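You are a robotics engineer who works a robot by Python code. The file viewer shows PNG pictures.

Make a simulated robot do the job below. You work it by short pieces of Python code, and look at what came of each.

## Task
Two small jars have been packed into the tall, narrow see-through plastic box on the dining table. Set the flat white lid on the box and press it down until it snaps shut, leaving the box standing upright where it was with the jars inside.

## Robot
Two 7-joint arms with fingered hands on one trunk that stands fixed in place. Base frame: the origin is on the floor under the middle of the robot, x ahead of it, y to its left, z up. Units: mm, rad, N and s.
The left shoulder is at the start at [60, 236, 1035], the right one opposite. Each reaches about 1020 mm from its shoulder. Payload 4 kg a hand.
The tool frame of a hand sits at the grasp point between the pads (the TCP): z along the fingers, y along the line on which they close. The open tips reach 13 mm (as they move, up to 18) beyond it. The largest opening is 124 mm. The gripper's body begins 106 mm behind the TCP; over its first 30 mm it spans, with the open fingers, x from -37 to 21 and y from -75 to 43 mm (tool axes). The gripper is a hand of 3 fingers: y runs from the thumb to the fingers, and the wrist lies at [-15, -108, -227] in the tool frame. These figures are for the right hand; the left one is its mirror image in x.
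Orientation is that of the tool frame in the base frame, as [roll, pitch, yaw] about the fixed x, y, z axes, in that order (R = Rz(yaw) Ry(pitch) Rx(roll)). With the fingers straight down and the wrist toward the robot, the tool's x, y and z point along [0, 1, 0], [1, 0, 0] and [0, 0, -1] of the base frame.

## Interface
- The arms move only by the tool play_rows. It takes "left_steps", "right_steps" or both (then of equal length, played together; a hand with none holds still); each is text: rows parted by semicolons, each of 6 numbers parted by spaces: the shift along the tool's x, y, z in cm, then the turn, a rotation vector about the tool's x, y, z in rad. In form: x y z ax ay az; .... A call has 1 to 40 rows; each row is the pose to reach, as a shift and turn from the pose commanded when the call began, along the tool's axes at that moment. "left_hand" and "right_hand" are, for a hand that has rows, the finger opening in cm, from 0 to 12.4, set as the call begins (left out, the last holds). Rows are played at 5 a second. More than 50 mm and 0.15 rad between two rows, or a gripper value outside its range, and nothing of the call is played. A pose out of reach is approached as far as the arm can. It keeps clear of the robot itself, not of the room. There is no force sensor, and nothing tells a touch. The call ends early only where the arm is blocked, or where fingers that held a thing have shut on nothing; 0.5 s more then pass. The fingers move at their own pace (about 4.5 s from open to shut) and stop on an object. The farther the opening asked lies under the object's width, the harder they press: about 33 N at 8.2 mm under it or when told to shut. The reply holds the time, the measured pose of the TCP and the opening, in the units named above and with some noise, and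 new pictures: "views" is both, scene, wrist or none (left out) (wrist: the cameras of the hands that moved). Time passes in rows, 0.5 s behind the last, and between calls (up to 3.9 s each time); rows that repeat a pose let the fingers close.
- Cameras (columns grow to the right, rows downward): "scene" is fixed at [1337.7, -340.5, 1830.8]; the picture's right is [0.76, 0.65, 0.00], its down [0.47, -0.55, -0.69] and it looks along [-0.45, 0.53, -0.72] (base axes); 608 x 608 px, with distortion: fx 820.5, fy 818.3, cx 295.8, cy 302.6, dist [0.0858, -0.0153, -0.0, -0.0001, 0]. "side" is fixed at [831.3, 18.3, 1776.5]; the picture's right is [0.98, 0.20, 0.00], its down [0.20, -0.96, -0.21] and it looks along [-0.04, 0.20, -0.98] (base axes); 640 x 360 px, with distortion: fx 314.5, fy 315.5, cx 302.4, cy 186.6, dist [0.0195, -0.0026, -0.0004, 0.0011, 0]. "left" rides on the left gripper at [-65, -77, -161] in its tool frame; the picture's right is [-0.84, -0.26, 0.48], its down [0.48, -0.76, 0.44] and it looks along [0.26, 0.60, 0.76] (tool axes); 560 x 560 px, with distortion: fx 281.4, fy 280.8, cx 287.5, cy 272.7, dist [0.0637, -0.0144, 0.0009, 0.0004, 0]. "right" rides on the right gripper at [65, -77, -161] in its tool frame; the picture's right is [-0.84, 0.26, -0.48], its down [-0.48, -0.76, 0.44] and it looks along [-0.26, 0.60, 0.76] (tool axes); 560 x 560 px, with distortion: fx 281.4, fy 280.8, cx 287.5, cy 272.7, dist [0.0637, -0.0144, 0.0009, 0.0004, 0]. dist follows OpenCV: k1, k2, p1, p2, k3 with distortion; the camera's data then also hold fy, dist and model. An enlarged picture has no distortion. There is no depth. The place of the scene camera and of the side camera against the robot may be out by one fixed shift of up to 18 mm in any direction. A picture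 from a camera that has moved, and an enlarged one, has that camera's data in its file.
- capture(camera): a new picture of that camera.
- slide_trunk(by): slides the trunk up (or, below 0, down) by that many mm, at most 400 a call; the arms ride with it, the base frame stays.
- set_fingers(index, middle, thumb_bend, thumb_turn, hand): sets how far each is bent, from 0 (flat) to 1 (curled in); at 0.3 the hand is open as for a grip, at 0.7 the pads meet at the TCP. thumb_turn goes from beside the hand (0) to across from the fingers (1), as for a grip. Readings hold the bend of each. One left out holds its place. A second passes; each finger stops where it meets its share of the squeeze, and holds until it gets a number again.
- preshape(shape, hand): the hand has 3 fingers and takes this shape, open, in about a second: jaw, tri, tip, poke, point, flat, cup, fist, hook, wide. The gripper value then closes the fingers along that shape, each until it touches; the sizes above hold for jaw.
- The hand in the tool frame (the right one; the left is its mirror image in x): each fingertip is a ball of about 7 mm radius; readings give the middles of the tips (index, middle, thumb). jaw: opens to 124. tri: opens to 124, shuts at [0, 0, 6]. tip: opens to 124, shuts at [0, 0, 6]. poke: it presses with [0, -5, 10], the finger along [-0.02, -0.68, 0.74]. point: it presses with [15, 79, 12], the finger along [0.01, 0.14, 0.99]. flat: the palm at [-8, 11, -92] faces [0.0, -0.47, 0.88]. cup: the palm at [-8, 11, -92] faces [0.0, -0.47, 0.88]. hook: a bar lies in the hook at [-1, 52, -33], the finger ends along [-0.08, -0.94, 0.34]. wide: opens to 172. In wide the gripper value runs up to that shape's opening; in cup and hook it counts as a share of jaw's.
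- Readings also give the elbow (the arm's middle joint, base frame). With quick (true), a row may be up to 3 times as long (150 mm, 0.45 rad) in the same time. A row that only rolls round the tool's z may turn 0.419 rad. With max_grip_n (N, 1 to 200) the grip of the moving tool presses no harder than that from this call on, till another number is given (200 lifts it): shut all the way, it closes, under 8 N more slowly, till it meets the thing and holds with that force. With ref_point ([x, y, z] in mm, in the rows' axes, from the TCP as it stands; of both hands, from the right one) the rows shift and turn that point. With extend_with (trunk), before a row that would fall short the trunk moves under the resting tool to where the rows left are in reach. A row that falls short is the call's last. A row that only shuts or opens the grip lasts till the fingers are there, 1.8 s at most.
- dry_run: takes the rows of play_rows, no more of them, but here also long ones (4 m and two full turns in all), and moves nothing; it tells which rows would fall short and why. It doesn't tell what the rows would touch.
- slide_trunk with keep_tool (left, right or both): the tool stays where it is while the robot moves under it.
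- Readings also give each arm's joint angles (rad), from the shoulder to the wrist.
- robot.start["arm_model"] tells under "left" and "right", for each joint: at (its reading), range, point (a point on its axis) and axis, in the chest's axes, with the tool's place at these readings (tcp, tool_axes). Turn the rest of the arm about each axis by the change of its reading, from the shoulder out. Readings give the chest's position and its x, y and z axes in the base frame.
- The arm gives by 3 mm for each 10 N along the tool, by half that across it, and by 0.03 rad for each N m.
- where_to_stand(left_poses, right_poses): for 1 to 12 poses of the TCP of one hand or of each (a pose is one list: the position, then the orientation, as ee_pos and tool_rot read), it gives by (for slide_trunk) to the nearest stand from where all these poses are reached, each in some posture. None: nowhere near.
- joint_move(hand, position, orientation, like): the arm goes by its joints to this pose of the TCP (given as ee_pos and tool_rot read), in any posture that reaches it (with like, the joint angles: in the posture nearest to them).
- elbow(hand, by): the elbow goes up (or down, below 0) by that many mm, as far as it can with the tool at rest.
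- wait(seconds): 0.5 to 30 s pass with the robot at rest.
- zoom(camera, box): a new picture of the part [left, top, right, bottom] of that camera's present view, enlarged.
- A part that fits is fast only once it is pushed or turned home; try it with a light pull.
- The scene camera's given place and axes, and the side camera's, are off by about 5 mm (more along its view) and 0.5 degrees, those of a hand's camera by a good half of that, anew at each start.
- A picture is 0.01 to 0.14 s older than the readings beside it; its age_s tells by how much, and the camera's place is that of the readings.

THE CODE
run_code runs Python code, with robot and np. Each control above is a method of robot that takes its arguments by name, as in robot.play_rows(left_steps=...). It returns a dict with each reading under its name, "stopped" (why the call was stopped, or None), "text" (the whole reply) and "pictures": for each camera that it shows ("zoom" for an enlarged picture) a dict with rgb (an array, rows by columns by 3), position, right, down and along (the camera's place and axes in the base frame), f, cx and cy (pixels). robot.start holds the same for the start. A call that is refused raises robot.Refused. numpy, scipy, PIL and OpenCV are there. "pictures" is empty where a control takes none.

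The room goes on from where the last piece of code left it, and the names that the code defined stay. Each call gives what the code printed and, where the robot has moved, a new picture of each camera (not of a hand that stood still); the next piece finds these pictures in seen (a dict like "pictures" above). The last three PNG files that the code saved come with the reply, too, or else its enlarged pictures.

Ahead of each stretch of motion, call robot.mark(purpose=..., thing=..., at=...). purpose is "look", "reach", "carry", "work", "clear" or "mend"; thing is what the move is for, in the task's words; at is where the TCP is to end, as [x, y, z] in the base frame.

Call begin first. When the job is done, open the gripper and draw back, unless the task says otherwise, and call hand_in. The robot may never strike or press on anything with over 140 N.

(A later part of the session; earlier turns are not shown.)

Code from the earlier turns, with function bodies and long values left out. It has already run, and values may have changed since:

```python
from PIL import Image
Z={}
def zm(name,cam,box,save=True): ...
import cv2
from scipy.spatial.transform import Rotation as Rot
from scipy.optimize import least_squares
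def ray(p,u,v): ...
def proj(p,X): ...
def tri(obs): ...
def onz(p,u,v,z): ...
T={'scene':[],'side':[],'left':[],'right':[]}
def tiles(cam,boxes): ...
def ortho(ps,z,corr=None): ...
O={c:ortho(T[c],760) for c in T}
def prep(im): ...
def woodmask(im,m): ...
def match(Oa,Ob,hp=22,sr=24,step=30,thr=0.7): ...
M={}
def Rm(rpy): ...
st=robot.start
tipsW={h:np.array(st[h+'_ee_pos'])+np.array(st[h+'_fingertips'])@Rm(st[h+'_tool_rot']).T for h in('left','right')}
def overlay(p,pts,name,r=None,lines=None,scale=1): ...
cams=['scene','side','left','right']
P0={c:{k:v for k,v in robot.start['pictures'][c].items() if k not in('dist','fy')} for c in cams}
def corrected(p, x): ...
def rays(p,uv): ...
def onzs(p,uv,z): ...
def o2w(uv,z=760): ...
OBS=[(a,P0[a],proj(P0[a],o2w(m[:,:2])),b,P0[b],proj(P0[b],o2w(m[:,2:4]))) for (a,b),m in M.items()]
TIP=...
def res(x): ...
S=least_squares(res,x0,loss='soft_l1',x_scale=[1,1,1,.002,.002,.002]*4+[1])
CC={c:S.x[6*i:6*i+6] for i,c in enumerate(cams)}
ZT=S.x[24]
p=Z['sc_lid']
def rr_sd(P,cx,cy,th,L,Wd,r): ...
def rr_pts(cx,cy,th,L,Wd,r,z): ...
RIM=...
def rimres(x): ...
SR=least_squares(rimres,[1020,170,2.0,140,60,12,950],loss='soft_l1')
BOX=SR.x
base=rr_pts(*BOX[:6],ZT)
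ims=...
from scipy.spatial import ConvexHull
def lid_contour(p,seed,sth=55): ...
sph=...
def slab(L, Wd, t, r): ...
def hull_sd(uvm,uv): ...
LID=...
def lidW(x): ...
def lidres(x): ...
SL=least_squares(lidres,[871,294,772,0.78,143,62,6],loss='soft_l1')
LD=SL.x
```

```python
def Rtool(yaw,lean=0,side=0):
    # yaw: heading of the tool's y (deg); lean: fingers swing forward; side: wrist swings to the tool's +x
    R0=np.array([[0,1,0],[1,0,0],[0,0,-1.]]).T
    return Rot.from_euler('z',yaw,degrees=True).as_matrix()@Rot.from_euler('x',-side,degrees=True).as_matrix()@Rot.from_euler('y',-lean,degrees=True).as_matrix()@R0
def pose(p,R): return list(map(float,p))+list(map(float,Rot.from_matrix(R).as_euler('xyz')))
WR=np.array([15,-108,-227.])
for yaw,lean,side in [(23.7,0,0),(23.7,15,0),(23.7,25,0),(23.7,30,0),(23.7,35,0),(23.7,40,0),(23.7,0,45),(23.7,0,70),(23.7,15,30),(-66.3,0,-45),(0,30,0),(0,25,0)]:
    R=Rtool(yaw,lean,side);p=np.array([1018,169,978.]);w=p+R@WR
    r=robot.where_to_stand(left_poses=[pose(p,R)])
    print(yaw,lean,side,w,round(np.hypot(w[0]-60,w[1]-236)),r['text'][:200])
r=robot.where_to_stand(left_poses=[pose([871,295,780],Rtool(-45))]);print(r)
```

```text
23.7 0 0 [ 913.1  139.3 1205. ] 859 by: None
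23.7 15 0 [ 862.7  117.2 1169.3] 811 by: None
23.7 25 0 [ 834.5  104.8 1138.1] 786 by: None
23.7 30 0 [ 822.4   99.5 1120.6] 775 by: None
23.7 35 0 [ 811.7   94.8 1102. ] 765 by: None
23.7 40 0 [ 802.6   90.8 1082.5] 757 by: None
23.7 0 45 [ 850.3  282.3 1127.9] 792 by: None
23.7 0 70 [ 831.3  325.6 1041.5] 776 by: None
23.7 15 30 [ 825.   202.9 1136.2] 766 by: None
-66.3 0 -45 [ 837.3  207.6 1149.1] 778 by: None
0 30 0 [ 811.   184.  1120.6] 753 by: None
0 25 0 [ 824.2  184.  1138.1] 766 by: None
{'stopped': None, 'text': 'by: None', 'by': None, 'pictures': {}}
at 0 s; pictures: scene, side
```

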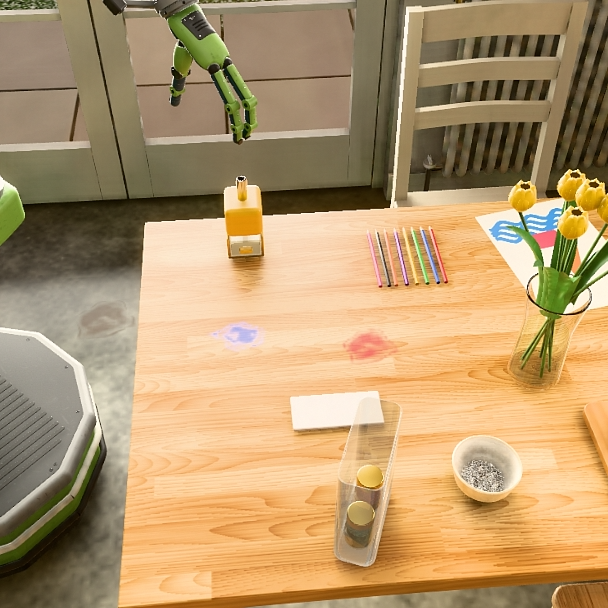

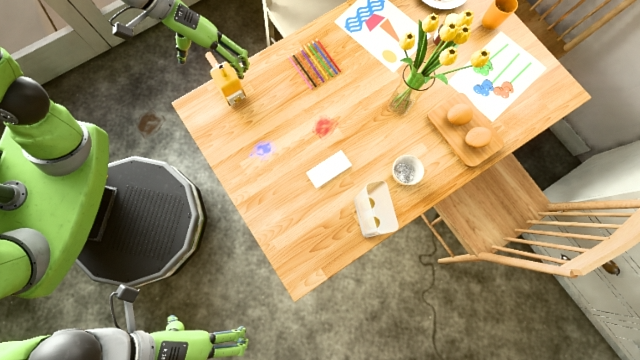

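```python
AM=robot.start['arm_model']
def fk(h,q,pts=False):
    m=AM[h];R=np.eye(3);t=np.zeros(3);P=[]
    for i in range(7):
        a=np.array(m['axis'][i]);a=a/np.linalg.norm(a);p=np.array(m['point'][i])
        P.append(R@p+t)
        Ri=Rot.from_rotvec(a*(q[i]-m['at'][i])).as_matrix()
        t=t+R@(p-Ri@p);R=R@Ri
    return (R@np.array(m['tcp'])+t,R@np.array(m['tool_axes']).T)+((np.array(P),) if pts else ())
for e in [0.035,0.1,0.2,0.3,0.4,0.5,0.6,0.8,1.0]:
    q=np.array(AM['left']['at']);q[3]=e;P=fk('left',q,True)[2];print(e,round(np.linalg.norm(P[5]-P[1]),1))
CMD={h:(np.array(st[h+'_ee_pos']),Rm(st[h+'_tool_rot'])) for h in('left','right')}
def rowstr(h,poses):
    p0,R0=CMD[h]
    return '; '.join(' '.join('%.4f'%v for v in np.r_[R0.T@(np.array(p)-p0)/10,Rot.from_matrix(R0.T@R).as_rotvec()]) for p,R in poses)
for p,R in [([871,295,780],Rtool(-45)),([850,274,780],Rtool(-45)),([830,254,780],Rtool(-45)),([1018,169,978],Rtool(23.7,30)),([1018,169,978],Rtool(23.7,40)),([1018,169,978],Rtool(23.7,55)),([1018,169,978],Rtool(0,30)),([1018,169,978],Rtool(0,40)),([1018,169,978],Rtool(0,55)),([1018,169,978],Rtool(23.7,0))]:
    w=p+R@WR
    r=robot.dry_run(left_steps=rowstr('left',[(p,R)]));print(p,round(np.linalg.norm(w-[60,236,1035])),r['text'],robot.where_to_stand(left_poses=[pose(p,R)])['by'])
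```

```text
0.035 770.3
0.1 772.0
0.2 773.0
0.3 772.1
0.4 769.3
0.5 764.6
0.6 757.9
0.8 739.0
1.0 712.6
[871, 295, 780] 760 every row is in reach
left fingertips at the last pose, as now bent (base frame): [[915.0, 241.0, 777.0], [927.0, 253.0, 777.0], [823.0, 344.0, 780.0]] None
[850, 274, 780] 735 every row is in reach
left fingertips at the last pose, as now bent (base frame): [[894.0, 220.0, 777.0], [906.0, 232.0, 777.0], [802.0, 323.0, 780.0]] None
[830, 254, 780] 713 every row is in reach
left fingertips at the last pose, as now bent (base frame): [[874.0, 200.0, 777.0], [886.0, 212.0, 777.0], [782.0, 303.0, 780.0]] 0.0
[1018, 169, 978] 779 left hand would fall short: row 1 (row 1: the arm is stretched; short by 9.0 mm and 0.017 rad; no clear posture reaches the last pose from here; it does with the tool turned by [-0.14, -0.471, -0.192] rad about the base axes; with extend_with the robot looks for a place from which the rows are in reach)
left fingertips at the last pose, as now bent (base frame): [[1079.0, 187.0, 1011.0], [1072.0, 203.0, 1011.0], [965.0, 146.0, 944.0]] None
[1018, 169, 978] 758 every row is in reach
left fingertips at the last pose, as now bent (base frame): [[1073.0, 185.0, 1021.0], [1066.0, 200.0, 1021.0], [971.0, 149.0, 934.0]] None
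[1018, 169, 978] 741 every row is in reach
left fingertips at the last pose, as now bent (base frame): [[1062.0, 180.0, 1034.0], [1055.0, 195.0, 1034.0], [984.0, 154.0, 922.0]] None
[1018, 169, 978] 758 every row is in reach
left fingertips at the last pose, as now bent (base frame): [[1081.0, 162.0, 1011.0], [1081.0, 179.0, 1011.0], [960.0, 170.0, 944.0]] None
[1018, 169, 978] 733 every row is in reach
left fingertips at the last pose, as now bent (base frame): [[1075.0, 162.0, 1021.0], [1075.0, 179.0, 1021.0], [967.0, 170.0, 934.0]] 0.0
[1018, 169, 978] 712 every row is in reach
left fingertips at the last pose, as now bent (base frame): [[1062.0, 162.0, 1034.0], [1062.0, 179.0, 1034.0], [981.0, 170.0, 922.0]] 0.0
[1018, 169, 978] 875 left hand would fall short: row 1 (row 1: the arm is stretched; short by 122.0 mm and 0.087 rad; no clear posture reaches the last pose from here; with extend_with the robot looks for a place from which the rows are in reach)
left fingertips at the last pose, as now bent (base frame): [[1085.0, 190.0, 975.0], [1078.0, 206.0, 975.0], [955.0, 142.0, 978.0]] None
at 0 s; pictures: scene, side
```

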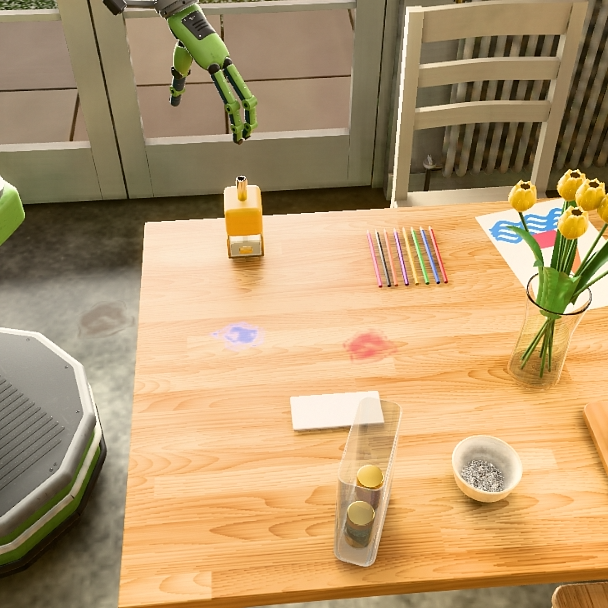

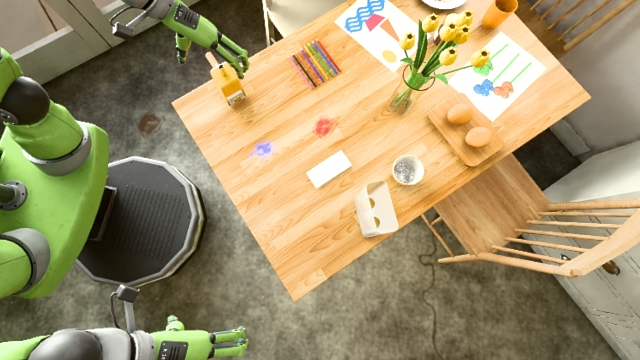

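```python
a=zm('r_th','right',[200,390,295,485],False);b=zm('r_f','right',[262,195,357,290],False)
Image.fromarray(np.hstack([a['rgb'],b['rgb']])).save('o1.png')
p=Z['sc_lh'];Image.fromarray(np.hstack([p['rgb'][170:330,20:180],p['rgb'][375:535,380:540]])).resize((1280,640),Image.BICUBIC).save('o2.png')
p=Z['l_lid'];Image.fromarray(p['rgb'][180:390,320:510]).resize((950,1050),Image.BICUBIC).save('o3.png')
try: print(robot.dry_run(left_steps='0 0 0 0 0 0',left_hand=6.4)['text'])
except Exception as e: print(e)
print(tri([(corrected(robot.start['pictures']['scene'],CC['scene']),241,179),(corrected(Z['sd_lh'],CC['side']),372,241),(corrected(robot.start['pictures']['left'],CC['left']),305,487)]))
```

```text
r_th (560, 560, 3) 1684.0 515.5 -682.8
r_f (560, 560, 3) 1660.4 150.9 457.6
every row is in reach
left fingertips at the last pose, as now bent (base frame): [[623.0, 364.0, 1135.0], [623.0, 381.0, 1135.0], [485.0, 372.0, 1138.0]]
(array([486.4, 500.3, 917. ]), [0.3, 0.6, 0.3])
at 0 s; pictures: scene, side, o1.png, o2.png, o3.png
```

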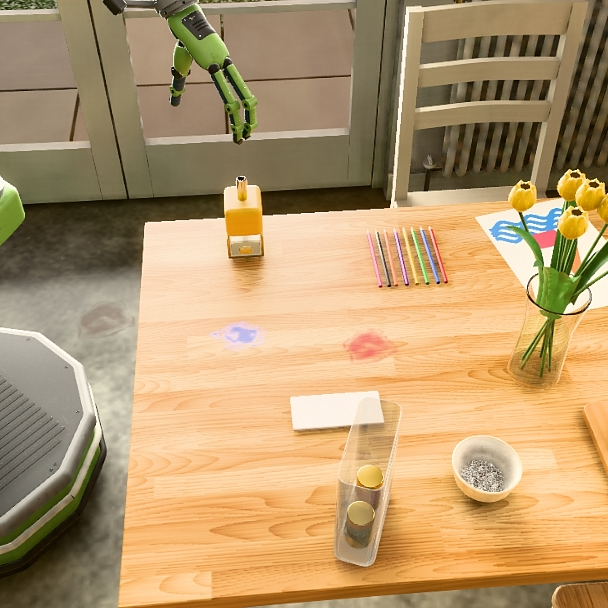

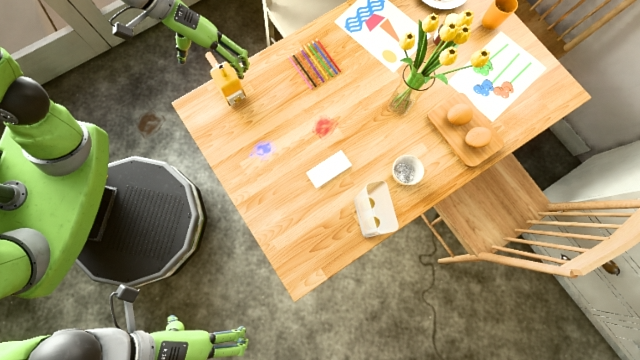

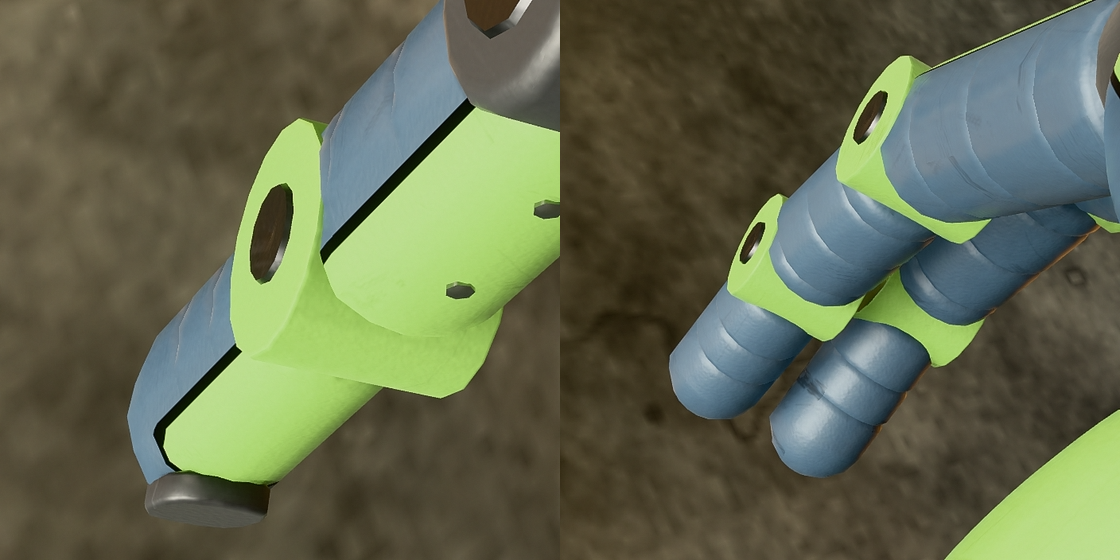

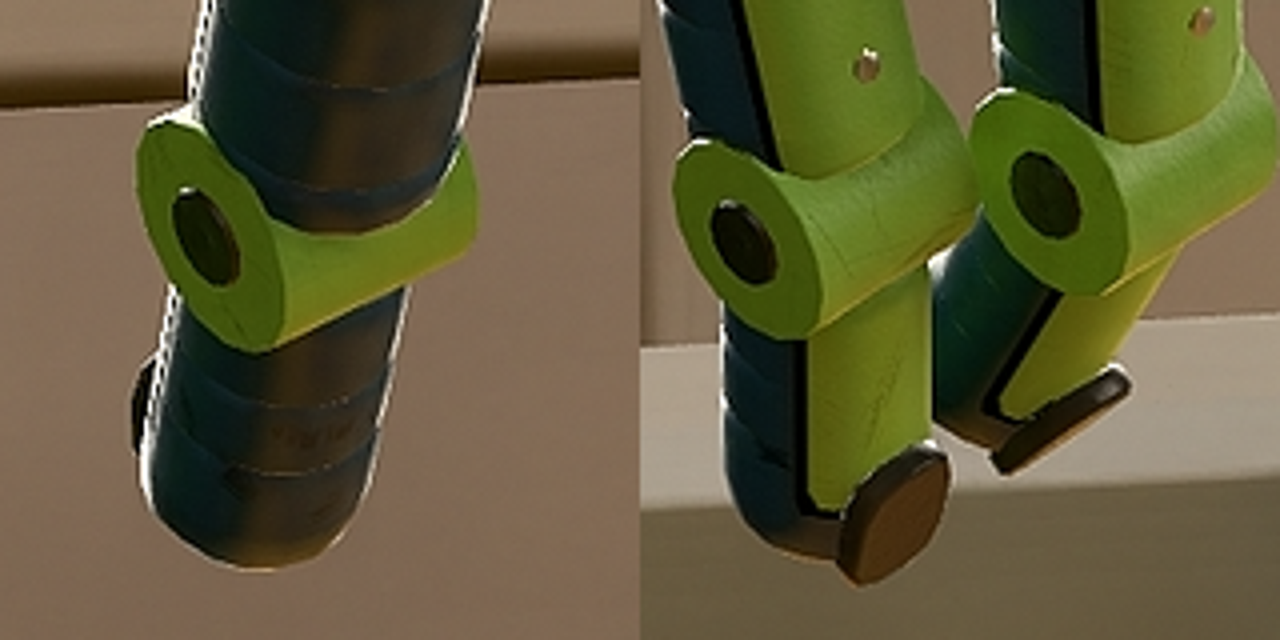

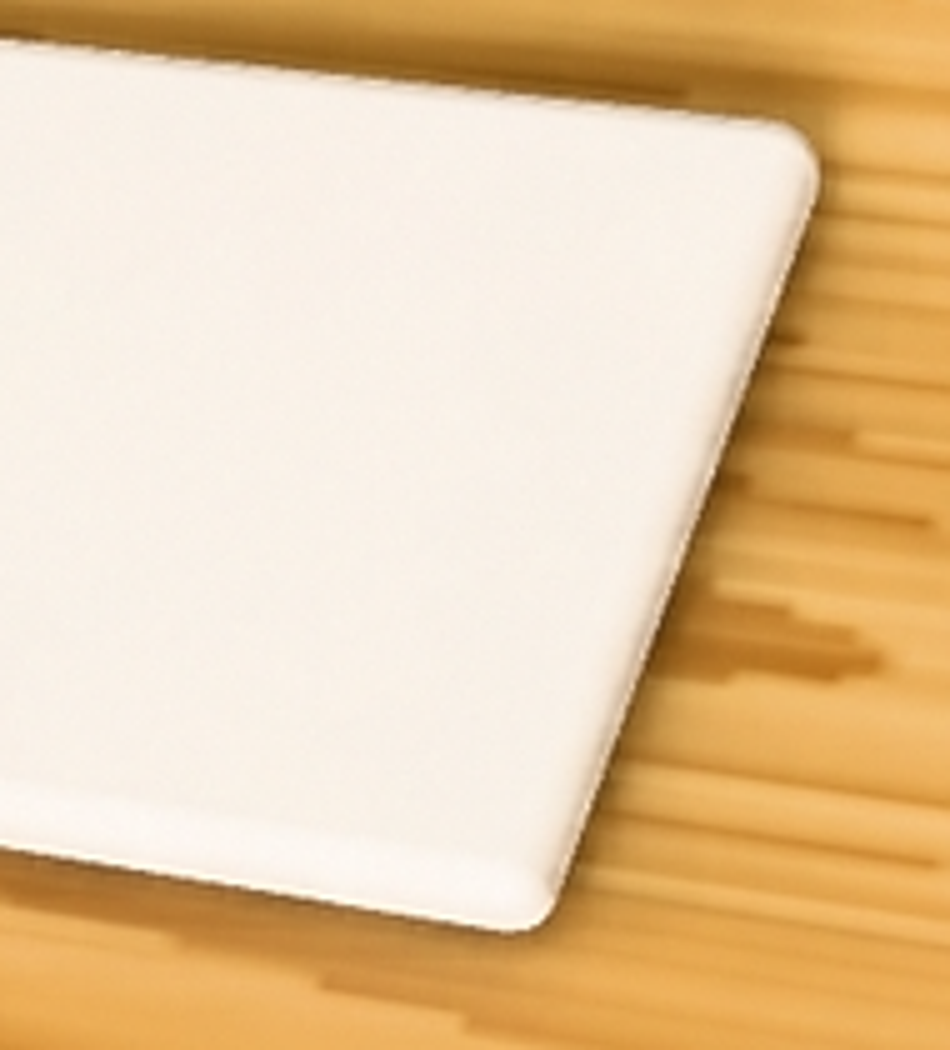

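```python
def zoom_at(name,cam,X,size,pic=None):
    p=pic or robot.capture(camera=cam)['pictures'][cam]
    u,v=proj(p,np.array(X,float))[0];h,w=p['rgb'].shape[:2]
    sx,sy=(size*w/h/2,size/2)
    u=min(max(u,sx),w-sx);v=min(max(v,sy),h-sy)
    r=robot.zoom(camera=cam,box=[int(u-sx),int(v-sy),int(u+sx),int(v+sy)]);Z[name]=r['pictures']['zoom'];return Z[name]
a=zoom_at('l_th0','left',tipsW['left'][2],96);b=zoom_at('l_f0','left',tipsW['left'][:2].mean(0),96)
Image.fromarray(np.hstack([overlay(corrected(a,CC['left']),tipsW['left'],None,7),overlay(corrected(b,CC['left']),tipsW['left'],None,7)])).save('o1.png')
robot.mark(purpose='reach',thing='flat white lid',at=[860,335,776])
r=robot.set_fingers(index=0.23,middle=0.23,thumb_bend=0.73,hand='left');print(r['text'])
```

```text
time: 2.4
left_ee_pos: [554.2, 373.4, 1139.6]
left_tool_rot: [-3.139, 0.003, 1.57]
left_gripper_width: 95.3
left_shape: fingers
left_bend: [0.23, 0.23, 0.39, 0.98]
left_fingertips: [[-9.0, 83.2, 1.4], [9.9, 84.1, 5.2], [-5.1, -26.8, 11.4]]
left_joint angles: [0.065, -0.065, -0.007, 1.833, -0.358, 0.716, 0.0]
left_elbow: [74.8, 374.8, 1409.5]
right_ee_pos: [684.6, -165.3, 1122.5]
right_tool_rot: [-3.138, 0.0, 1.57]
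right_gripper_width: 123.6
right_shape: jaw
right_bend: [0.3, 0.3, 0.3, 0.98]
right_fingertips: [[7.9, 68.6, 4.7], [-9.1, 69.2, 4.7], [0.0, -69.7, 1.9]]
right_joint angles: [-0.382, 0.356, -0.11, 1.541, -0.616, 0.766, 0.518]
right_elbow: [225.4, -299.8, 1389.1]
trunk travel left (down, up): [-398.0, 192.0]
chest position: [2.3, 0.3, 1033.6]
chest axes: [[1.0, 0.0, -0.0016], [0.0, 1.0, -0.0004], [0.0016, 0.0004, 1.0]]
at 2 s; pictures: scene, left, side, o1.png
```

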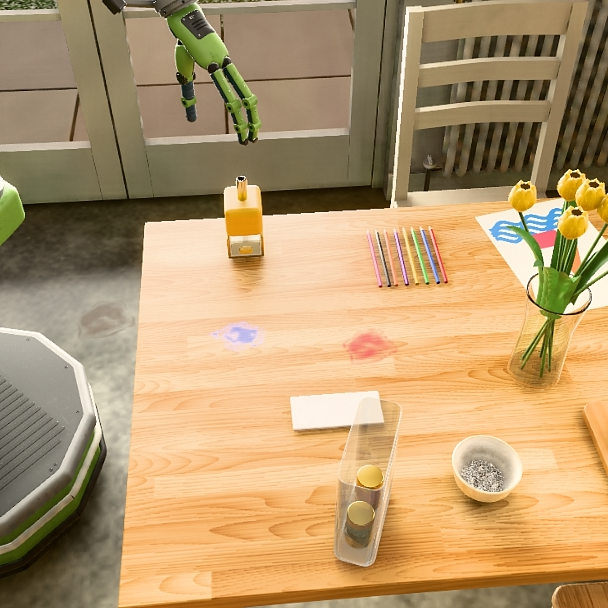

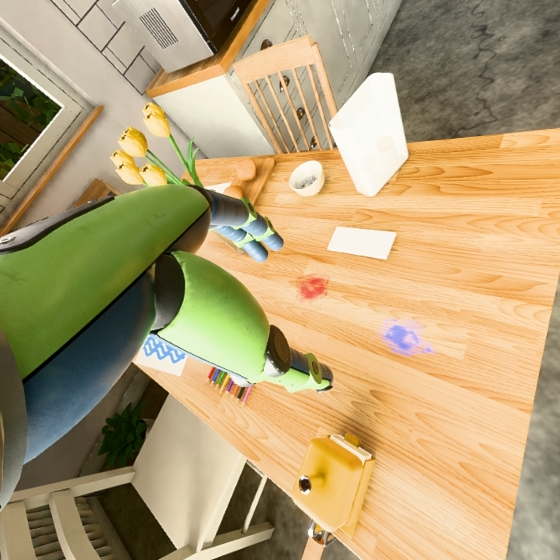

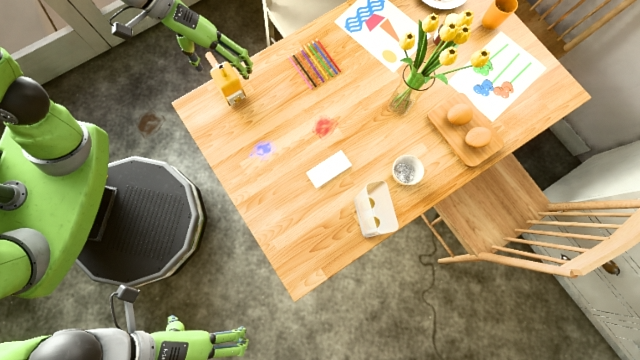

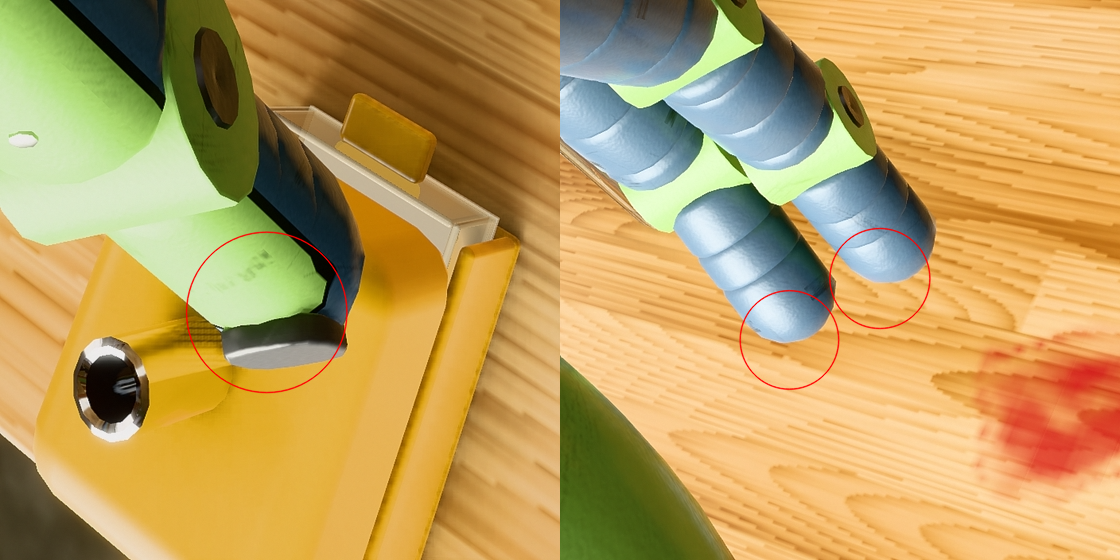

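```python
r=robot.capture(camera='left');print(r['text'],r.keys())
TIP+=[('left',Z['l_th0'],tipsW['left'][2],(279,268)),('left',Z['l_f0'],tipsW['left'][0],(325,232)),('left',Z['l_f0'],tipsW['left'][1],(222,290)),
('right',Z['r_th'],tipsW['right'][2],(211,422)),('right',Z['r_f'],tipsW['right'][0],(158,369)),('right',Z['r_f'],tipsW['right'][1],(262,425))]
def res(x):
    C={c:x[6*i:6*i+6] for i,c in enumerate(cams)};z=x[24];r=[]
    for a,pa,ua,b,pb,ub in OBS:
        r.append(((onzs(corrected(pa,C[a]),ua,z)-onzs(corrected(pb,C[b]),ub,z))[:,:2]/1.0).ravel())
    for (n,c),uv in RIM.items(): r.append(rr_sd(onzs(corrected(Z[n],C[c]),np.array(uv,float),x[31]),*x[25:31])/1.0)
    for c,p,X,uv in TIP:
        q=corrected(p,C[c]);d=(X-q['position'])@q['along']
        r.append((proj(q,X)[0]-uv)*d/p['f']/(1.0 if c in('scene','side') else 0.4))
    for c in cams:
        s=(10,0.009) if c in('scene','side') else (2.5,0.005)
        r.append(C[c][:3]/s[0]);r.append(C[c][3:]/s[1])
    return np.concatenate(r)
S=least_squares(res,np.r_[S.x[:25],BOX],x_scale=[1,1,1,.002,.002,.002]*4+[1,1,1,.01,1,1,1,1])
np.set_printoptions(precision=4,suppress=True)
print(S.x[:24].reshape(4,6),S.x[24:]);r=res(S.x);print(np.median(abs(r[:1000])),r[-50:-24])
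print(np.sqrt(np.diag(np.linalg.inv(S.jac.T@S.jac)))[24:])
CC={c:S.x[6*i:6*i+6] for i,c in enumerate(cams)};ZT=S.x[24];BOX=S.x[25:]
np.set_printoptions(precision=1,suppress=True)
SL=least_squares(lidres,[871,294,772,0.78,143,62,6],loss='soft_l1');LD=SL.x
print(np.round(LD,3).tolist(),np.degrees(LD[3]),np.std(lidres(LD)))
zm('sc_lh1','scene',[160,45,275,160]);zm('sd_lh1','side',[165,25,270,84]);
```

```text
taken dict_keys(['stopped', 'text', 'taken', 'pictures'])
[[-3.9891  5.7644  5.5299  0.0035 -0.0006  0.0104]
 [ 7.8787 10.6631 -1.1188  0.0026 -0.002   0.003 ]
 [ 0.8409  2.025  -1.9791  0.0012  0.0031  0.0065]
 [ 1.9012  0.8871 -2.7786 -0.0026 -0.0034  0.0029]] [ 756.5279 1018.5642  169.9982    1.98    137.8998   57.4889   14.0343
  955.2529]
0.2190570429865204 [-1.3144 -0.5854  1.3403 -0.3154  0.3119 -0.881  -2.7106 -1.6984 -1.6392
 -1.7603 -2.3481  3.4055 -1.3232  2.9651 -2.2871 -4.2881 -1.8682  2.0375
  2.5486  3.5563  0.5317 -1.5724  0.6067  0.5992 -0.0749  0.8143]
[0.7886 0.6703 0.4867 0.0045 0.5278 0.3723 1.0351 0.5986]
[869.907, 297.704, 764.166, 0.783, 143.271, 63.997, 8.344] 44.840620689620835 0.5368547167321523
sc_lh1 (608, 608, 3) 4356.6 717.3 1361.7
sd_lh1 (358, 640, 3) 1925.7 837.8 981.2
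at 2 s; pictures: sc_lh1.png, sd_lh1.png
```

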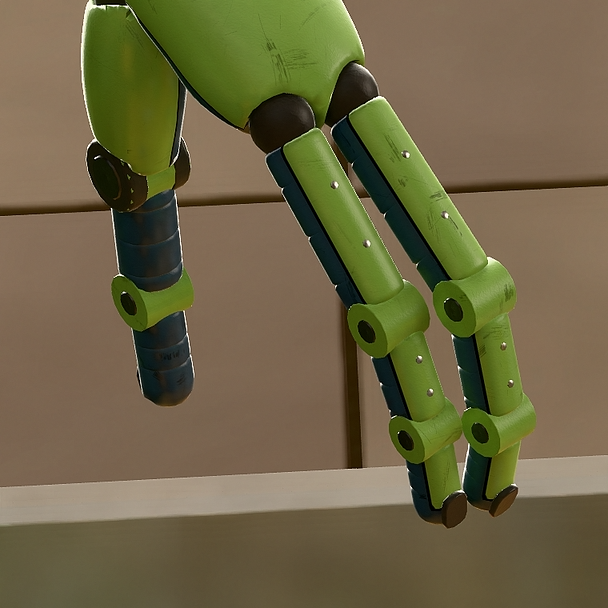

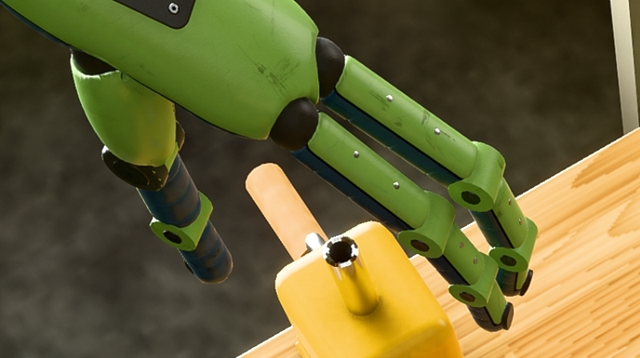

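```python
from scipy.spatial.transform import Slerp
from scipy.interpolate import PchipInterpolator
CMD['left']=(np.array([554.15,372.8,1139.0]),Rm([-3.139,0.002,1.57]))
def path(h,wps,vmax=35,wmax=0.11,nmin=2):
    P=np.array([CMD[h][0]]+[w[0] for w in wps],float);Rs=Rot.from_matrix([CMD[h][1]]+[w[1] for w in wps])
    seg=np.maximum(np.linalg.norm(np.diff(P,axis=0),axis=1)/vmax,(Rs[:-1].inv()*Rs[1:]).magnitude()/wmax)+1e-6
    s=np.r_[0,np.cumsum(seg)];n=max(nmin,int(np.ceil(s[-1]+2)))
    w=np.minimum(1,np.minimum(np.arange(1,n+1),np.arange(n,0,-1))/3);t=np.clip(np.cumsum(w)/w.sum()*s[-1],0,s[-1])
    return list(zip(PchipInterpolator(s,P)(t),Slerp(s,Rs)(t).as_matrix()))
LOG=[]
def show(r,h='left'):
    global last
    last=r;LOG.append(r)
    p=np.array(r[h+'_ee_pos']);R=Rm(r[h+'_tool_rot'])
    sh=np.array(r['chest position'])+np.array(r['chest axes']).T@np.array(AM[h]['point'][1])
    print('t',r['time'],'stopped',r['stopped'],'| tcp',p,'err',p-CMD[h][0],'rot err(deg)',np.round(np.degrees(Rot.from_matrix(R@CMD[h][1].T).as_rotvec()),2).tolist())
    print(' bend',r[h+'_bend'],'w',r[h+'_gripper_width'],'tips',r[h+'_fingertips'])
    print(' tipsW',np.round(p+np.array(r[h+'_fingertips'])@R.T,1).tolist(),'reach',round(np.linalg.norm(p+R@WR-sh),1),'q',r[h+'_joint angles'],'elbow',r[h+'_elbow'],'chest',r['chest position'])
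def go(poses,h='left',dry=True,**kw):
    s=rowstr(h,poses)
    if dry:
        t=robot.dry_run(**{h+'_steps':s})['text']
        if not t.startswith('every row'): print('NOT PLAYED',t);return None
    r=robot.play_rows(**{h+'_steps':s},**kw);CMD[h]=(np.array(poses[-1][0],float),np.array(poses[-1][1]));show(r,h)
    if r['stopped']: print(r['text'])
    return r
robot.mark(purpose='reach',thing='flat white lid',at=[845,323,845])
r=go(path('left',[([845,323,845],Rtool(-45.1,-3))]),max_grip_n=12)
```

```text
t 5.8 stopped None | tcp [845.9 321.7 847. ] err [ 0.9 -1.3  2. ] rot err(deg) [0.13, -0.19, 0.31]
 bend [0.23, 0.23, 0.39, 0.98] w 75.7 tips [[-9.0, 83.2, 1.4], [9.9, 84.1, 5.2], [-8.3, -7.3, 10.8]]
 tipsW [[898.5, 256.8, 841.3], [912.3, 269.8, 837.5], [834.5, 321.4, 836.6]] reach 746.6 q [0.272, 1.084, 0.236, 0.749, -0.056, 0.93, -1.038] elbow [417.1, 373.1, 1147.6] chest [2.5, -0.2, 1033.1]
at 6 s; pictures: scene, left, side
```

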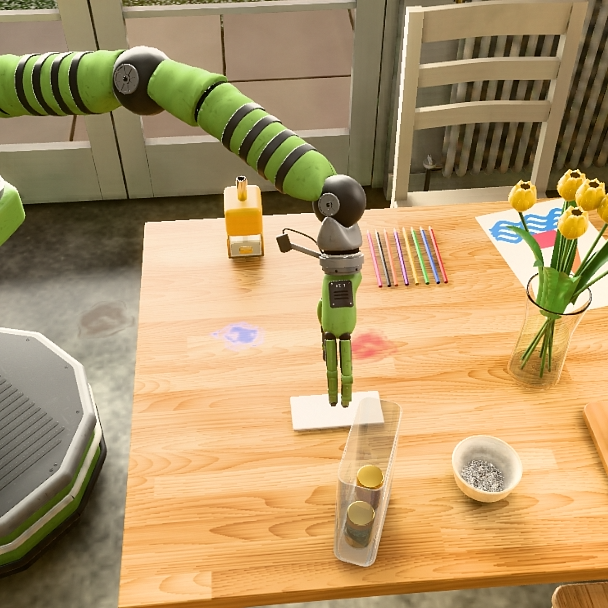

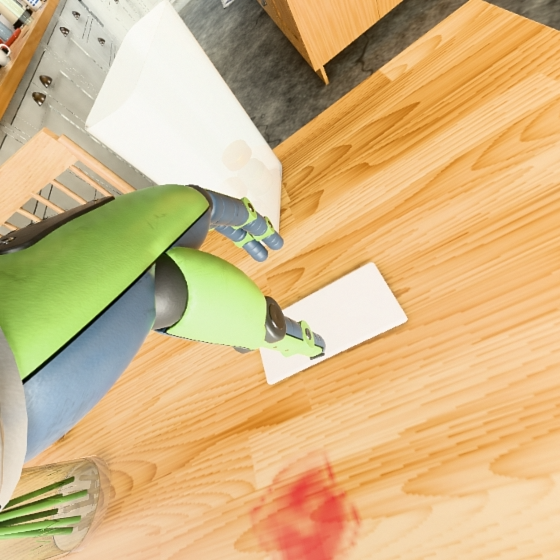

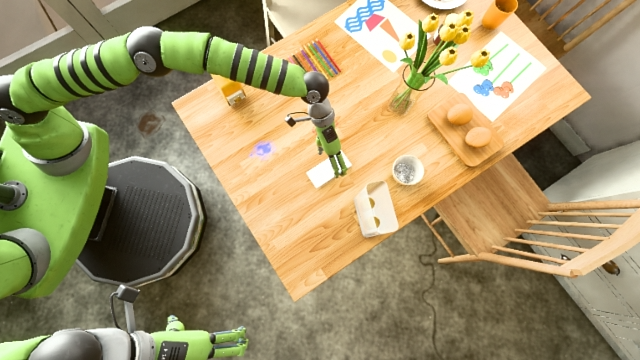

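```python
def tipsof(r,h='left'): return np.array(r[h+'_ee_pos'])+np.array(r[h+'_fingertips'])@Rm(r[h+'_tool_rot']).T
T['left1']=[robot.zoom(camera='left',box=b)['pictures']['zoom'] for b in [[280,0,560,280],[280,240,560,520],[100,330,330,560]]]
for p in T['left1']+[seen['left']]: print(p['position'],np.round(p['along'],4).tolist())
tw=tipsof(last);r1=last
a=zoom_at('l_th1','left',tw[2],96);b=zoom_at('l_f1','left',tw[:2].mean(0),96)
c=zoom_at('sc_f1','scene',tw[:2].mean(0),104);d=zoom_at('sd_f1','side',tw.mean(0),60)
zm('l_lid1','left',[245,235,425,415],False);zm('l_rim1','left',[50,0,210,160],False)
Image.fromarray(np.hstack([overlay(corrected(a,CC['left']),tw,None,7),overlay(corrected(b,CC['left']),tw,None,7)])).save('o1.png')
Image.fromarray(np.hstack([overlay(corrected(c,CC['scene']),tw,None,7),np.pad(overlay(corrected(d,CC['side']),tw,None,7),((0,250),(0,0),(0,0)))])).save('o2.png')
def hullpts(p,X): return X[ConvexHull(proj(p,X)).vertices]
q=corrected(Z['l_lid1'],CC['left'])
Image.fromarray(np.hstack([overlay(q,None,None,lines=[hullpts(q,lidW(LD))]),overlay(corrected(Z['l_rim1'],CC['left']),None,None,lines=[rr_pts(*BOX)])])).save('o3.png')
```

```text
[ 751.   323.2 1010.3] [0.5754, -0.2102, -0.7903]
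[ 751.   323.2 1010.3] [0.5754, -0.2102, -0.7903]
[ 751.   323.2 1010.3] [0.5754, -0.2102, -0.7903]
[ 751.   323.2 1010.3] [0.5754, -0.2102, -0.7903]
l_lid1 (560, 560, 3) 885.6 133.5 118.7
l_rim1 (560, 560, 3) 1023.0 830.0 953.3
at 6 s; pictures: o1.png, o2.png, o3.png
```

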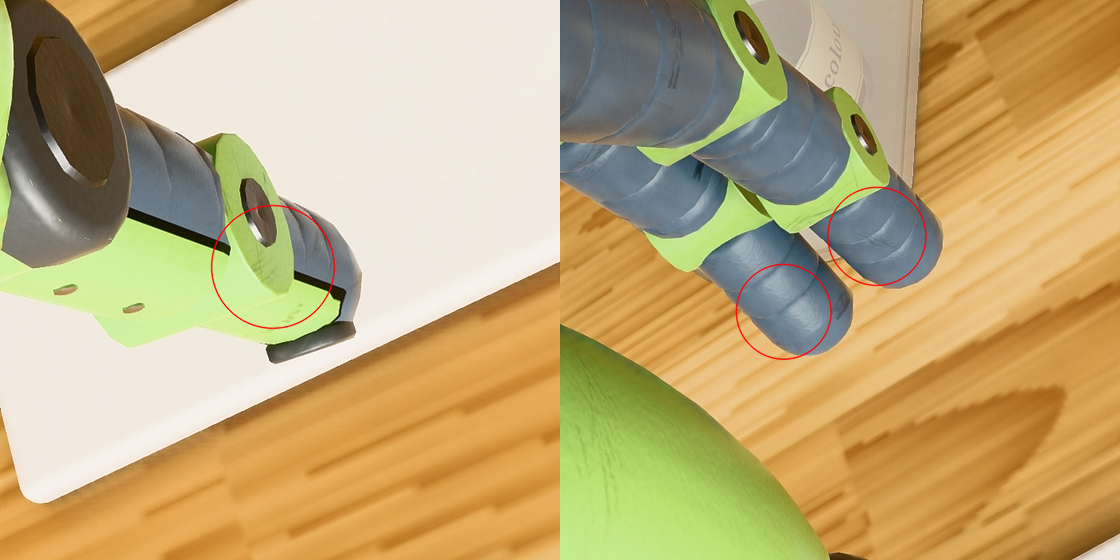

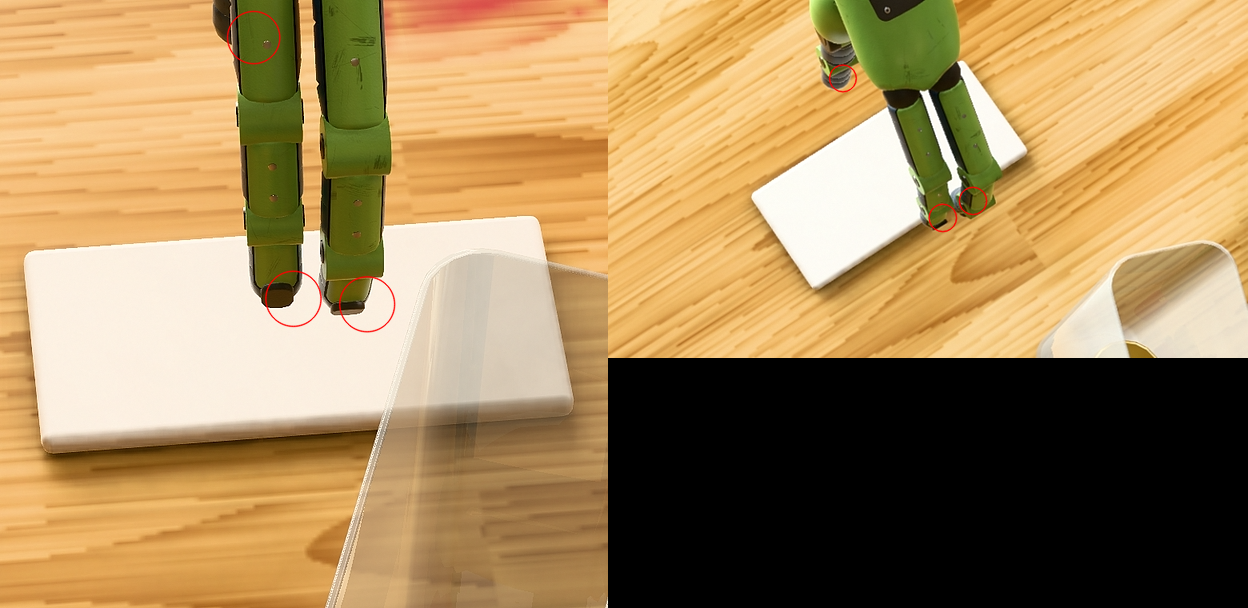

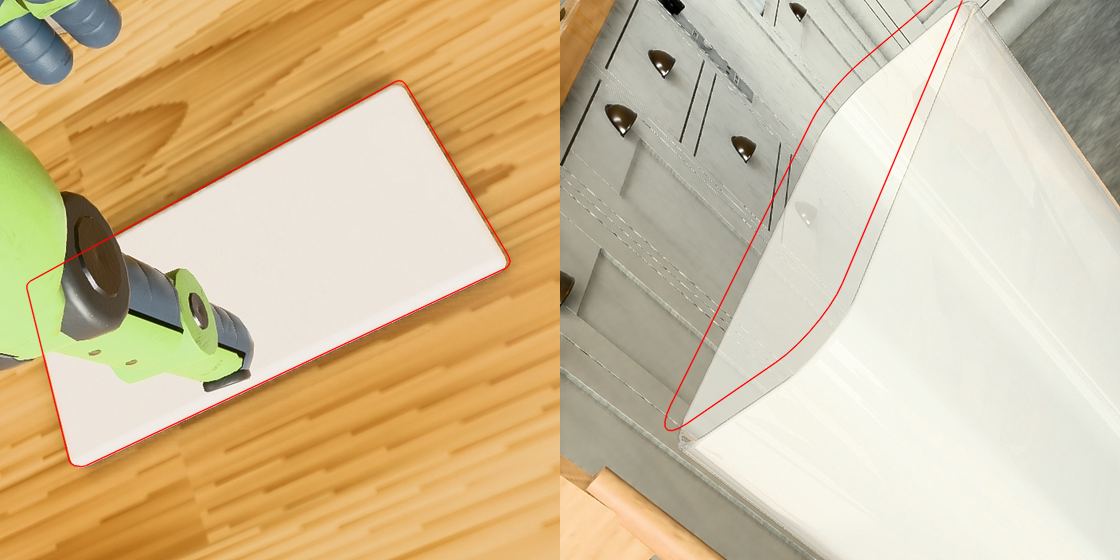

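```python
def camR(p):
    U,_,Vt=np.linalg.svd(np.array([p['right'],p['down'],p['along']]).T);return U@Vt
for r_,p in [(st,st['pictures']['left']),(st,Z['l_f0']),(st,Z['l_lid']),(r1,Z['l_f1'])]:
    R=Rm(r_['left_tool_rot']);print(R.T@(p['position']-r_['left_ee_pos']),np.round(R.T@camR(p),4).T.tolist())
for r_,p in [(st,st['pictures']['right']),(st,Z['r_f'])]:
    R=Rm(r_['right_tool_rot']);print(R.T@(p['position']-r_['right_ee_pos']),np.round(R.T@camR(p),4).T.tolist())
for r_ in (st,r1):
    p,R=fk('left',r_['left_joint angles']);A=np.array(r_['chest axes']).T
    print(A@p+r_['chest position']-r_['left_ee_pos'],np.round(Rot.from_matrix(A@R@Rm(r_['left_tool_rot']).T).as_rotvec(),4).tolist())
O['left1']=ortho(T['left1'],760)
for a in ['scene','side','left','right']:
    M[a,'left1']=m=match(O[a],O['left1']);print(a,len(m),np.median(m[:,2:4]-m[:,:2],0),np.std(m[:,2:4]-m[:,:2],0))
```

```text
[ -64.7  -76.  -161.1] [[-0.837, -0.2544, 0.4845], [0.4828, -0.7601, 0.4349], [0.2576, 0.5979, 0.759]]
[ -64.7  -76.  -161.1] [[-0.837, -0.2544, 0.4845], [0.4828, -0.7601, 0.4349], [0.2576, 0.5979, 0.759]]
[ -64.7  -76.  -161.1] [[-0.837, -0.2544, 0.4845], [0.4828, -0.7601, 0.4349], [0.2576, 0.5979, 0.759]]
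[ -65.1  -76.7 -159.8] [[-0.8374, -0.2592, 0.4813], [0.4845, -0.7596, 0.4339], [0.2531, 0.5966, 0.7616]]
[  62.5  -75.8 -161.7] [[-0.8366, 0.2572, -0.4836], [-0.485, -0.7583, 0.4356], [-0.2547, 0.599, 0.7592]]
[  62.5  -75.8 -161.7] [[-0.8366, 0.2572, -0.4836], [-0.485, -0.7583, 0.4356], [-0.2547, 0.599, 0.7592]]
[-0.6  0.1  0.1] [0.0009, -0.0012, 0.0013]
[-2.5 -0.3 -0.6] [0.0013, -0.0002, -0.0035]
scene 105 [-5.3 -0.1] [3.7 5.9]
side 109 [9.1 3.4] [4.3 4.8]
left 95 [-0.9 -0.4] [4.1 4.3]
right 54 [ 2.4 -7.1] [3.2 2.9]
at 6 s; pictures: none, as the robot has not moved
```

```python
def orth(A): U,_,Vt=np.linalg.svd(A);return U@Vt
EN={'left':(np.array([-64.8,-76.7,-160.8]),orth(np.array([[-0.837,-0.257,0.483],[0.484,-0.7593,0.4348],[0.2552,0.5978,0.76]]).T)),
    'right':(np.array([64.8,-76.7,-160.8]),orth(np.array([[-0.837,0.257,-0.483],[-0.484,-0.7593,0.4348],[-0.2552,0.5978,0.76]]).T))}
VIEW={}
def addview(name,h,r,p):
    R2=camR(p)@EN[h][1].T;p2=p['position']-R2@EN[h][0]
    VIEW[name]=(h,(np.array(r[h+'_ee_pos'])+p2)/2,orth(R2+Rm(r[h+'_tool_rot'])),np.array(r[h+'_fingertips']))
addview('left','left',st,st['pictures']['left']);addview('right','right',st,st['pictures']['right']);addview('left1','left',r1,Z['l_f1'])
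PAR={'scene':CC['scene'].copy(),'side':CC['side'].copy(),'Eleft':np.zeros(6),'Eright':np.zeros(6),'left':np.zeros(6),'right':np.zeros(6),'left1':np.zeros(6),'ZT':np.array([ZT]),'BOX':BOX.copy(),'LID':LD.copy()}
def tcp(v,A=None):
    A=A or PAR;h,p,R,_=VIEW[v];x=A[v];return p+x[:3],Rot.from_rotvec(x[3:]).as_matrix()@R
def cam(v,pic,A=None):
    A=A or PAR
    if v in('scene','side'): return corrected(pic,A[v])
    h=VIEW[v][0];p,R=tcp(v,A);e=A['E'+h];q=dict(pic)
    q['position']=p+R@(EN[h][0]+EN[h][1]@e[:3]);q['right'],q['down'],q['along']=(R@EN[h][1]@Rot.from_rotvec(e[3:]).as_matrix()).T
    return q
def tipw(v,A=None):
    p,R=tcp(v,A);return p+VIEW[v][3]@R.T
P0['left1']=T['left1'][0]
OBS=[(a,P0[a],proj(P0[a],o2w(m[:,:2])),b,P0[b],proj(P0[b],o2w(m[:,2:4]))) for (a,b),m in M.items()]
TIP=[('scene','sc_lh','left',2,(84,286)),('scene','sc_lh','left',0,(426,490)),('scene','sc_lh','left',1,(470,464)),
('side','sd_lh','left',2,(114,207)),('side','sd_lh','left',0,(504,305)),('side','sd_rh','right',2,(83,90)),('side','sd_rh','right',0,(548,163)),
('left','l_th0','left',2,(279,268)),('left','l_f0','left',0,(325,232)),('left','l_f0','left',1,(222,290)),
('right','r_th','right',2,(211,422)),('right','r_f','right',0,(158,369)),('right','r_f','right',1,(262,425)),
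('left1','l_th1','left1',2,(299,285)),('left1','l_f1','left1',0,(334,240)),('left1','l_f1','left1',1,(245,307)),
('scene','sc_f1','left1',0,(276,280)),('scene','sc_f1','left1',1,(347,286)),('side','sd_f1','left1',2,(228,76))]
RIM['l_rim1','left1']=[(409,2),(356,137),(303,276),(277,334),(200,398),(140,437),(119,440),(170,327),(226,200),(262,130),(330,61)]
LID['l_lid1','left1']=np.array([(130,231),(260,157),(385,87),(420,110),(460,182),(498,248),(480,276),(380,326),(280,374),(110,454),(56,410)])
EXTRA=[]
def allres(A):
    r={};z=A['ZT'][0]
    r['tex']=np.concatenate([((onzs(cam(a,pa,A),ua,z)-onzs(cam(b,pb,A),ub,z))[:,:2]/0.8).ravel() for a,pa,ua,b,pb,ub in OBS])
    B=A['BOX'];X=rr_pts(*B);o=[]
    for (n,c),uv in RIM.items():
        q=cam(c,Z[n],A);o.append(hull_sd(proj(q,X),np.array(uv,float))*((X.mean(0)-q['position'])@q['along'])/q['f']/0.6)
    r['rim']=np.concatenate(o);X=lidW(A['LID']);o=[]
    for (n,c),uv in LID.items():
        q=cam(c,Z[n],A);o.append(hull_sd(proj(q,X),np.array(uv,float))*((X.mean(0)-q['position'])@q['along'])/q['f']/(0.4*np.sqrt(len(uv)/12)))
    r['lid']=np.concatenate(o);o=[]
    for c,n,v,i,uv in TIP:
        q=cam(c,Z[n],A);X=tipw(v,A)[i];o.append((proj(q,X)[0]-uv)*((X-q['position'])@q['along'])/q['f']/(0.8 if c in('scene','side') else 0.4))
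    r['tip']=np.concatenate(o);o=[]
    for k,x in A.items():
        s=(10,0.009) if k in('scene','side') else (3,0.005) if k[0]=='E' else (0.7,0.002) if k in VIEW else None
        if s:o+=[x[:3]/s[0],x[3:]/s[1]]
    r['prior']=np.concatenate(o)
    for i,f in enumerate(EXTRA): r['x%d'%i]=f(A)
    return r
def solve(keys=None,fun=None,verbose=True):
    keys=keys or list(PAR);idx=np.cumsum([0]+[len(PAR[k]) for k in keys]);fun=fun or allres
    def un(x): return {**PAR,**{k:x[idx[i]:idx[i+1]] for i,k in enumerate(keys)}}
    S=least_squares(lambda x:np.concatenate(list(fun(un(x)).values())),np.concatenate([PAR[k] for k in keys]),x_scale='jac',loss='soft_l1',f_scale=2,max_nfev=40)
    PAR.update(un(S.x));sd=un(np.sqrt(np.diag(np.linalg.pinv(S.jac.T@S.jac))))
    if verbose:
        for k in keys: print(k,np.round(PAR[k],4).tolist(),'+-',np.round(sd[k],3).tolist())
        print({k:round(float(np.sqrt(np.mean(v**2))),2) for k,v in fun(PAR).items()})
solve();print(allres(PAR)['tip']);print(tipw('left1'))
```

```text
scene [-2.0148, 4.5556, 3.5892, 0.0011, -0.0011, 0.007] +- [1.377, 1.002, 2.802, 0.0, 0.001, 0.001]
side [3.59, 9.172, -0.4876, 0.0005, 0.0042, -0.001] +- [0.947, 1.097, 1.729, 0.001, 0.001, 0.002]
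Eleft [-0.3573, 0.6433, -0.2329, -0.0042, 0.002, 0.0037] +- [0.356, 0.435, 0.529, 0.002, 0.001, 0.002]
Eright [3.3442, 1.448, -1.5789, 0.0002, 0.0025, -0.001] +- [0.488, 0.578, 0.611, 0.002, 0.002, 0.002]
left [1.2608, -1.8287, -0.9818, -0.0, -0.0022, -0.0004] +- [0.822, 0.773, 0.697, 0.001, 0.001, 0.001]
right [0.2788, 3.4463, -0.3729, -0.0002, -0.0005, 0.0001] +- [0.651, 1.253, 0.646, 0.002, 0.002, 0.002]
left1 [-2.5784, -0.1409, 2.3142, 0.0003, -0.0001, -0.0014] +- [0.919, 0.629, 1.003, 0.001, 0.001, 0.001]
ZT [754.4052] +- [1.254]
BOX [1020.4604, 171.0861, 1.9882, 137.9035, 57.76, 14.0439, 953.7451] +- [1.143, 0.808, 0.004, 0.459, 0.316, 0.713, 0.899]
LID [871.8872, 298.0322, 762.4335, 0.788, 143.8928, 64.079, 8.4338] +- [0.962, 0.672, 1.292, 0.002, 0.45, 0.358, 0.677]
{'tex': 2.24, 'rim': 0.75, 'lid': 0.46, 'tip': 1.36, 'prior': 1.28}
[-1.6 -0.8  1.4  0.3 -0.5 -0.4 -1.8 -2.1  0.2 -1.4 -2.7  1.3 -1.   0.9
 -0.8 -2.4 -0.8  0.9  3.3  2.4  0.  -0.9  0.3 -0.1 -0.4  0.3 -1.  -2.6
  1.1 -0.5 -0.8  2.5 -0.2  0.6  0.6  0.6 -1.1 -0.4]
[[895.4 256.5 842.9]
 [909.2 269.4 839.1]
 [831.6 321.1 838.3]]
at 6 s; pictures: none, as the robot has not moved
```

```python
N=[]
for a,pa,ua,b,pb,ub in OBS:
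    e=np.linalg.norm((onzs(cam(a,pa),ua,PAR['ZT'][0])-onzs(cam(b,pb),ub,PAR['ZT'][0])),axis=1);k=e<1.5
    print(a,b,len(e),k.sum(),round(np.median(e),2));N.append((a,pa,ua[k],b,pb,ub[k]))
OBS=N
solve();print(allres(PAR)['tip']);print(tipw('left1'))
```

```text
scene side 284 278 0.2
scene left 206 195 0.23
scene right 57 57 0.22
side left 215 204 0.26
side right 60 59 0.24
left right 57 56 0.24
scene left1 105 102 0.38
side left1 109 102 0.31
left left1 95 86 0.34
right left1 54 52 0.31
scene [-1.1524, 5.0238, -4.7715, 0.0004, -0.001, 0.0068] +- [1.373, 0.8, 1.922, 0.0, 0.001, 0.001]
side [2.9568, 9.2453, -5.5608, -0.0005, 0.0059, -0.0013] +- [0.886, 0.94, 1.305, 0.001, 0.001, 0.001]
Eleft [-0.4188, 0.9586, -1.0316, -0.0033, 0.0022, 0.0036] +- [0.358, 0.432, 0.419, 0.002, 0.001, 0.002]
Eright [3.256, 1.5632, -2.0618, 0.0009, 0.0032, -0.0012] +- [0.488, 0.584, 0.652, 0.002, 0.002, 0.002]
left [0.8305, -1.1937, -0.8167, -0.0002, -0.0018, 0.0002] +- [0.636, 0.658, 0.569, 0.001, 0.001, 0.001]
right [0.1004, 0.9787, 0.0964, -0.0002, -0.0009, 0.0] +- [0.622, 0.746, 0.614, 0.002, 0.002, 0.002]
left1 [-1.0794, 0.1782, 0.6536, 0.0005, -0.0001, -0.0013] +- [0.644, 0.557, 0.632, 0.001, 0.001, 0.001]
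ZT [751.6136] +- [0.821]
BOX [1023.1656, 170.636, 1.9889, 138.9299, 58.2202, 14.1579, 952.3855] +- [0.794, 0.675, 0.004, 0.391, 0.297, 0.712, 0.637]
LID [873.7157, 298.3612, 759.6684, 0.7879, 144.9045, 64.5228, 8.4846] +- [0.691, 0.603, 0.891, 0.002, 0.369, 0.338, 0.676]
{'tex': 0.35, 'rim': 0.74, 'lid': 0.45, 'tip': 1.45, 'prior': 0.67}
[-1.3 -0.7  1.   0.1 -1.  -0.5 -0.8 -1.9  0.3 -1.3 -2.1  1.1 -1.4  0.5
 -1.  -4.  -0.7  0.7  3.5  2.2  0.1 -1.6  0.2  0.1 -0.6  0.5 -1.1 -3.4
  1.2 -0.5 -0.6  2.4 -0.4 -0.2  0.2 -0.3 -1.  -0.3]
[[896.9 256.8 841.2]
 [910.7 269.7 837.4]
 [833.1 321.5 836.6]]
at 6 s; pictures: none, as the robot has not moved
```

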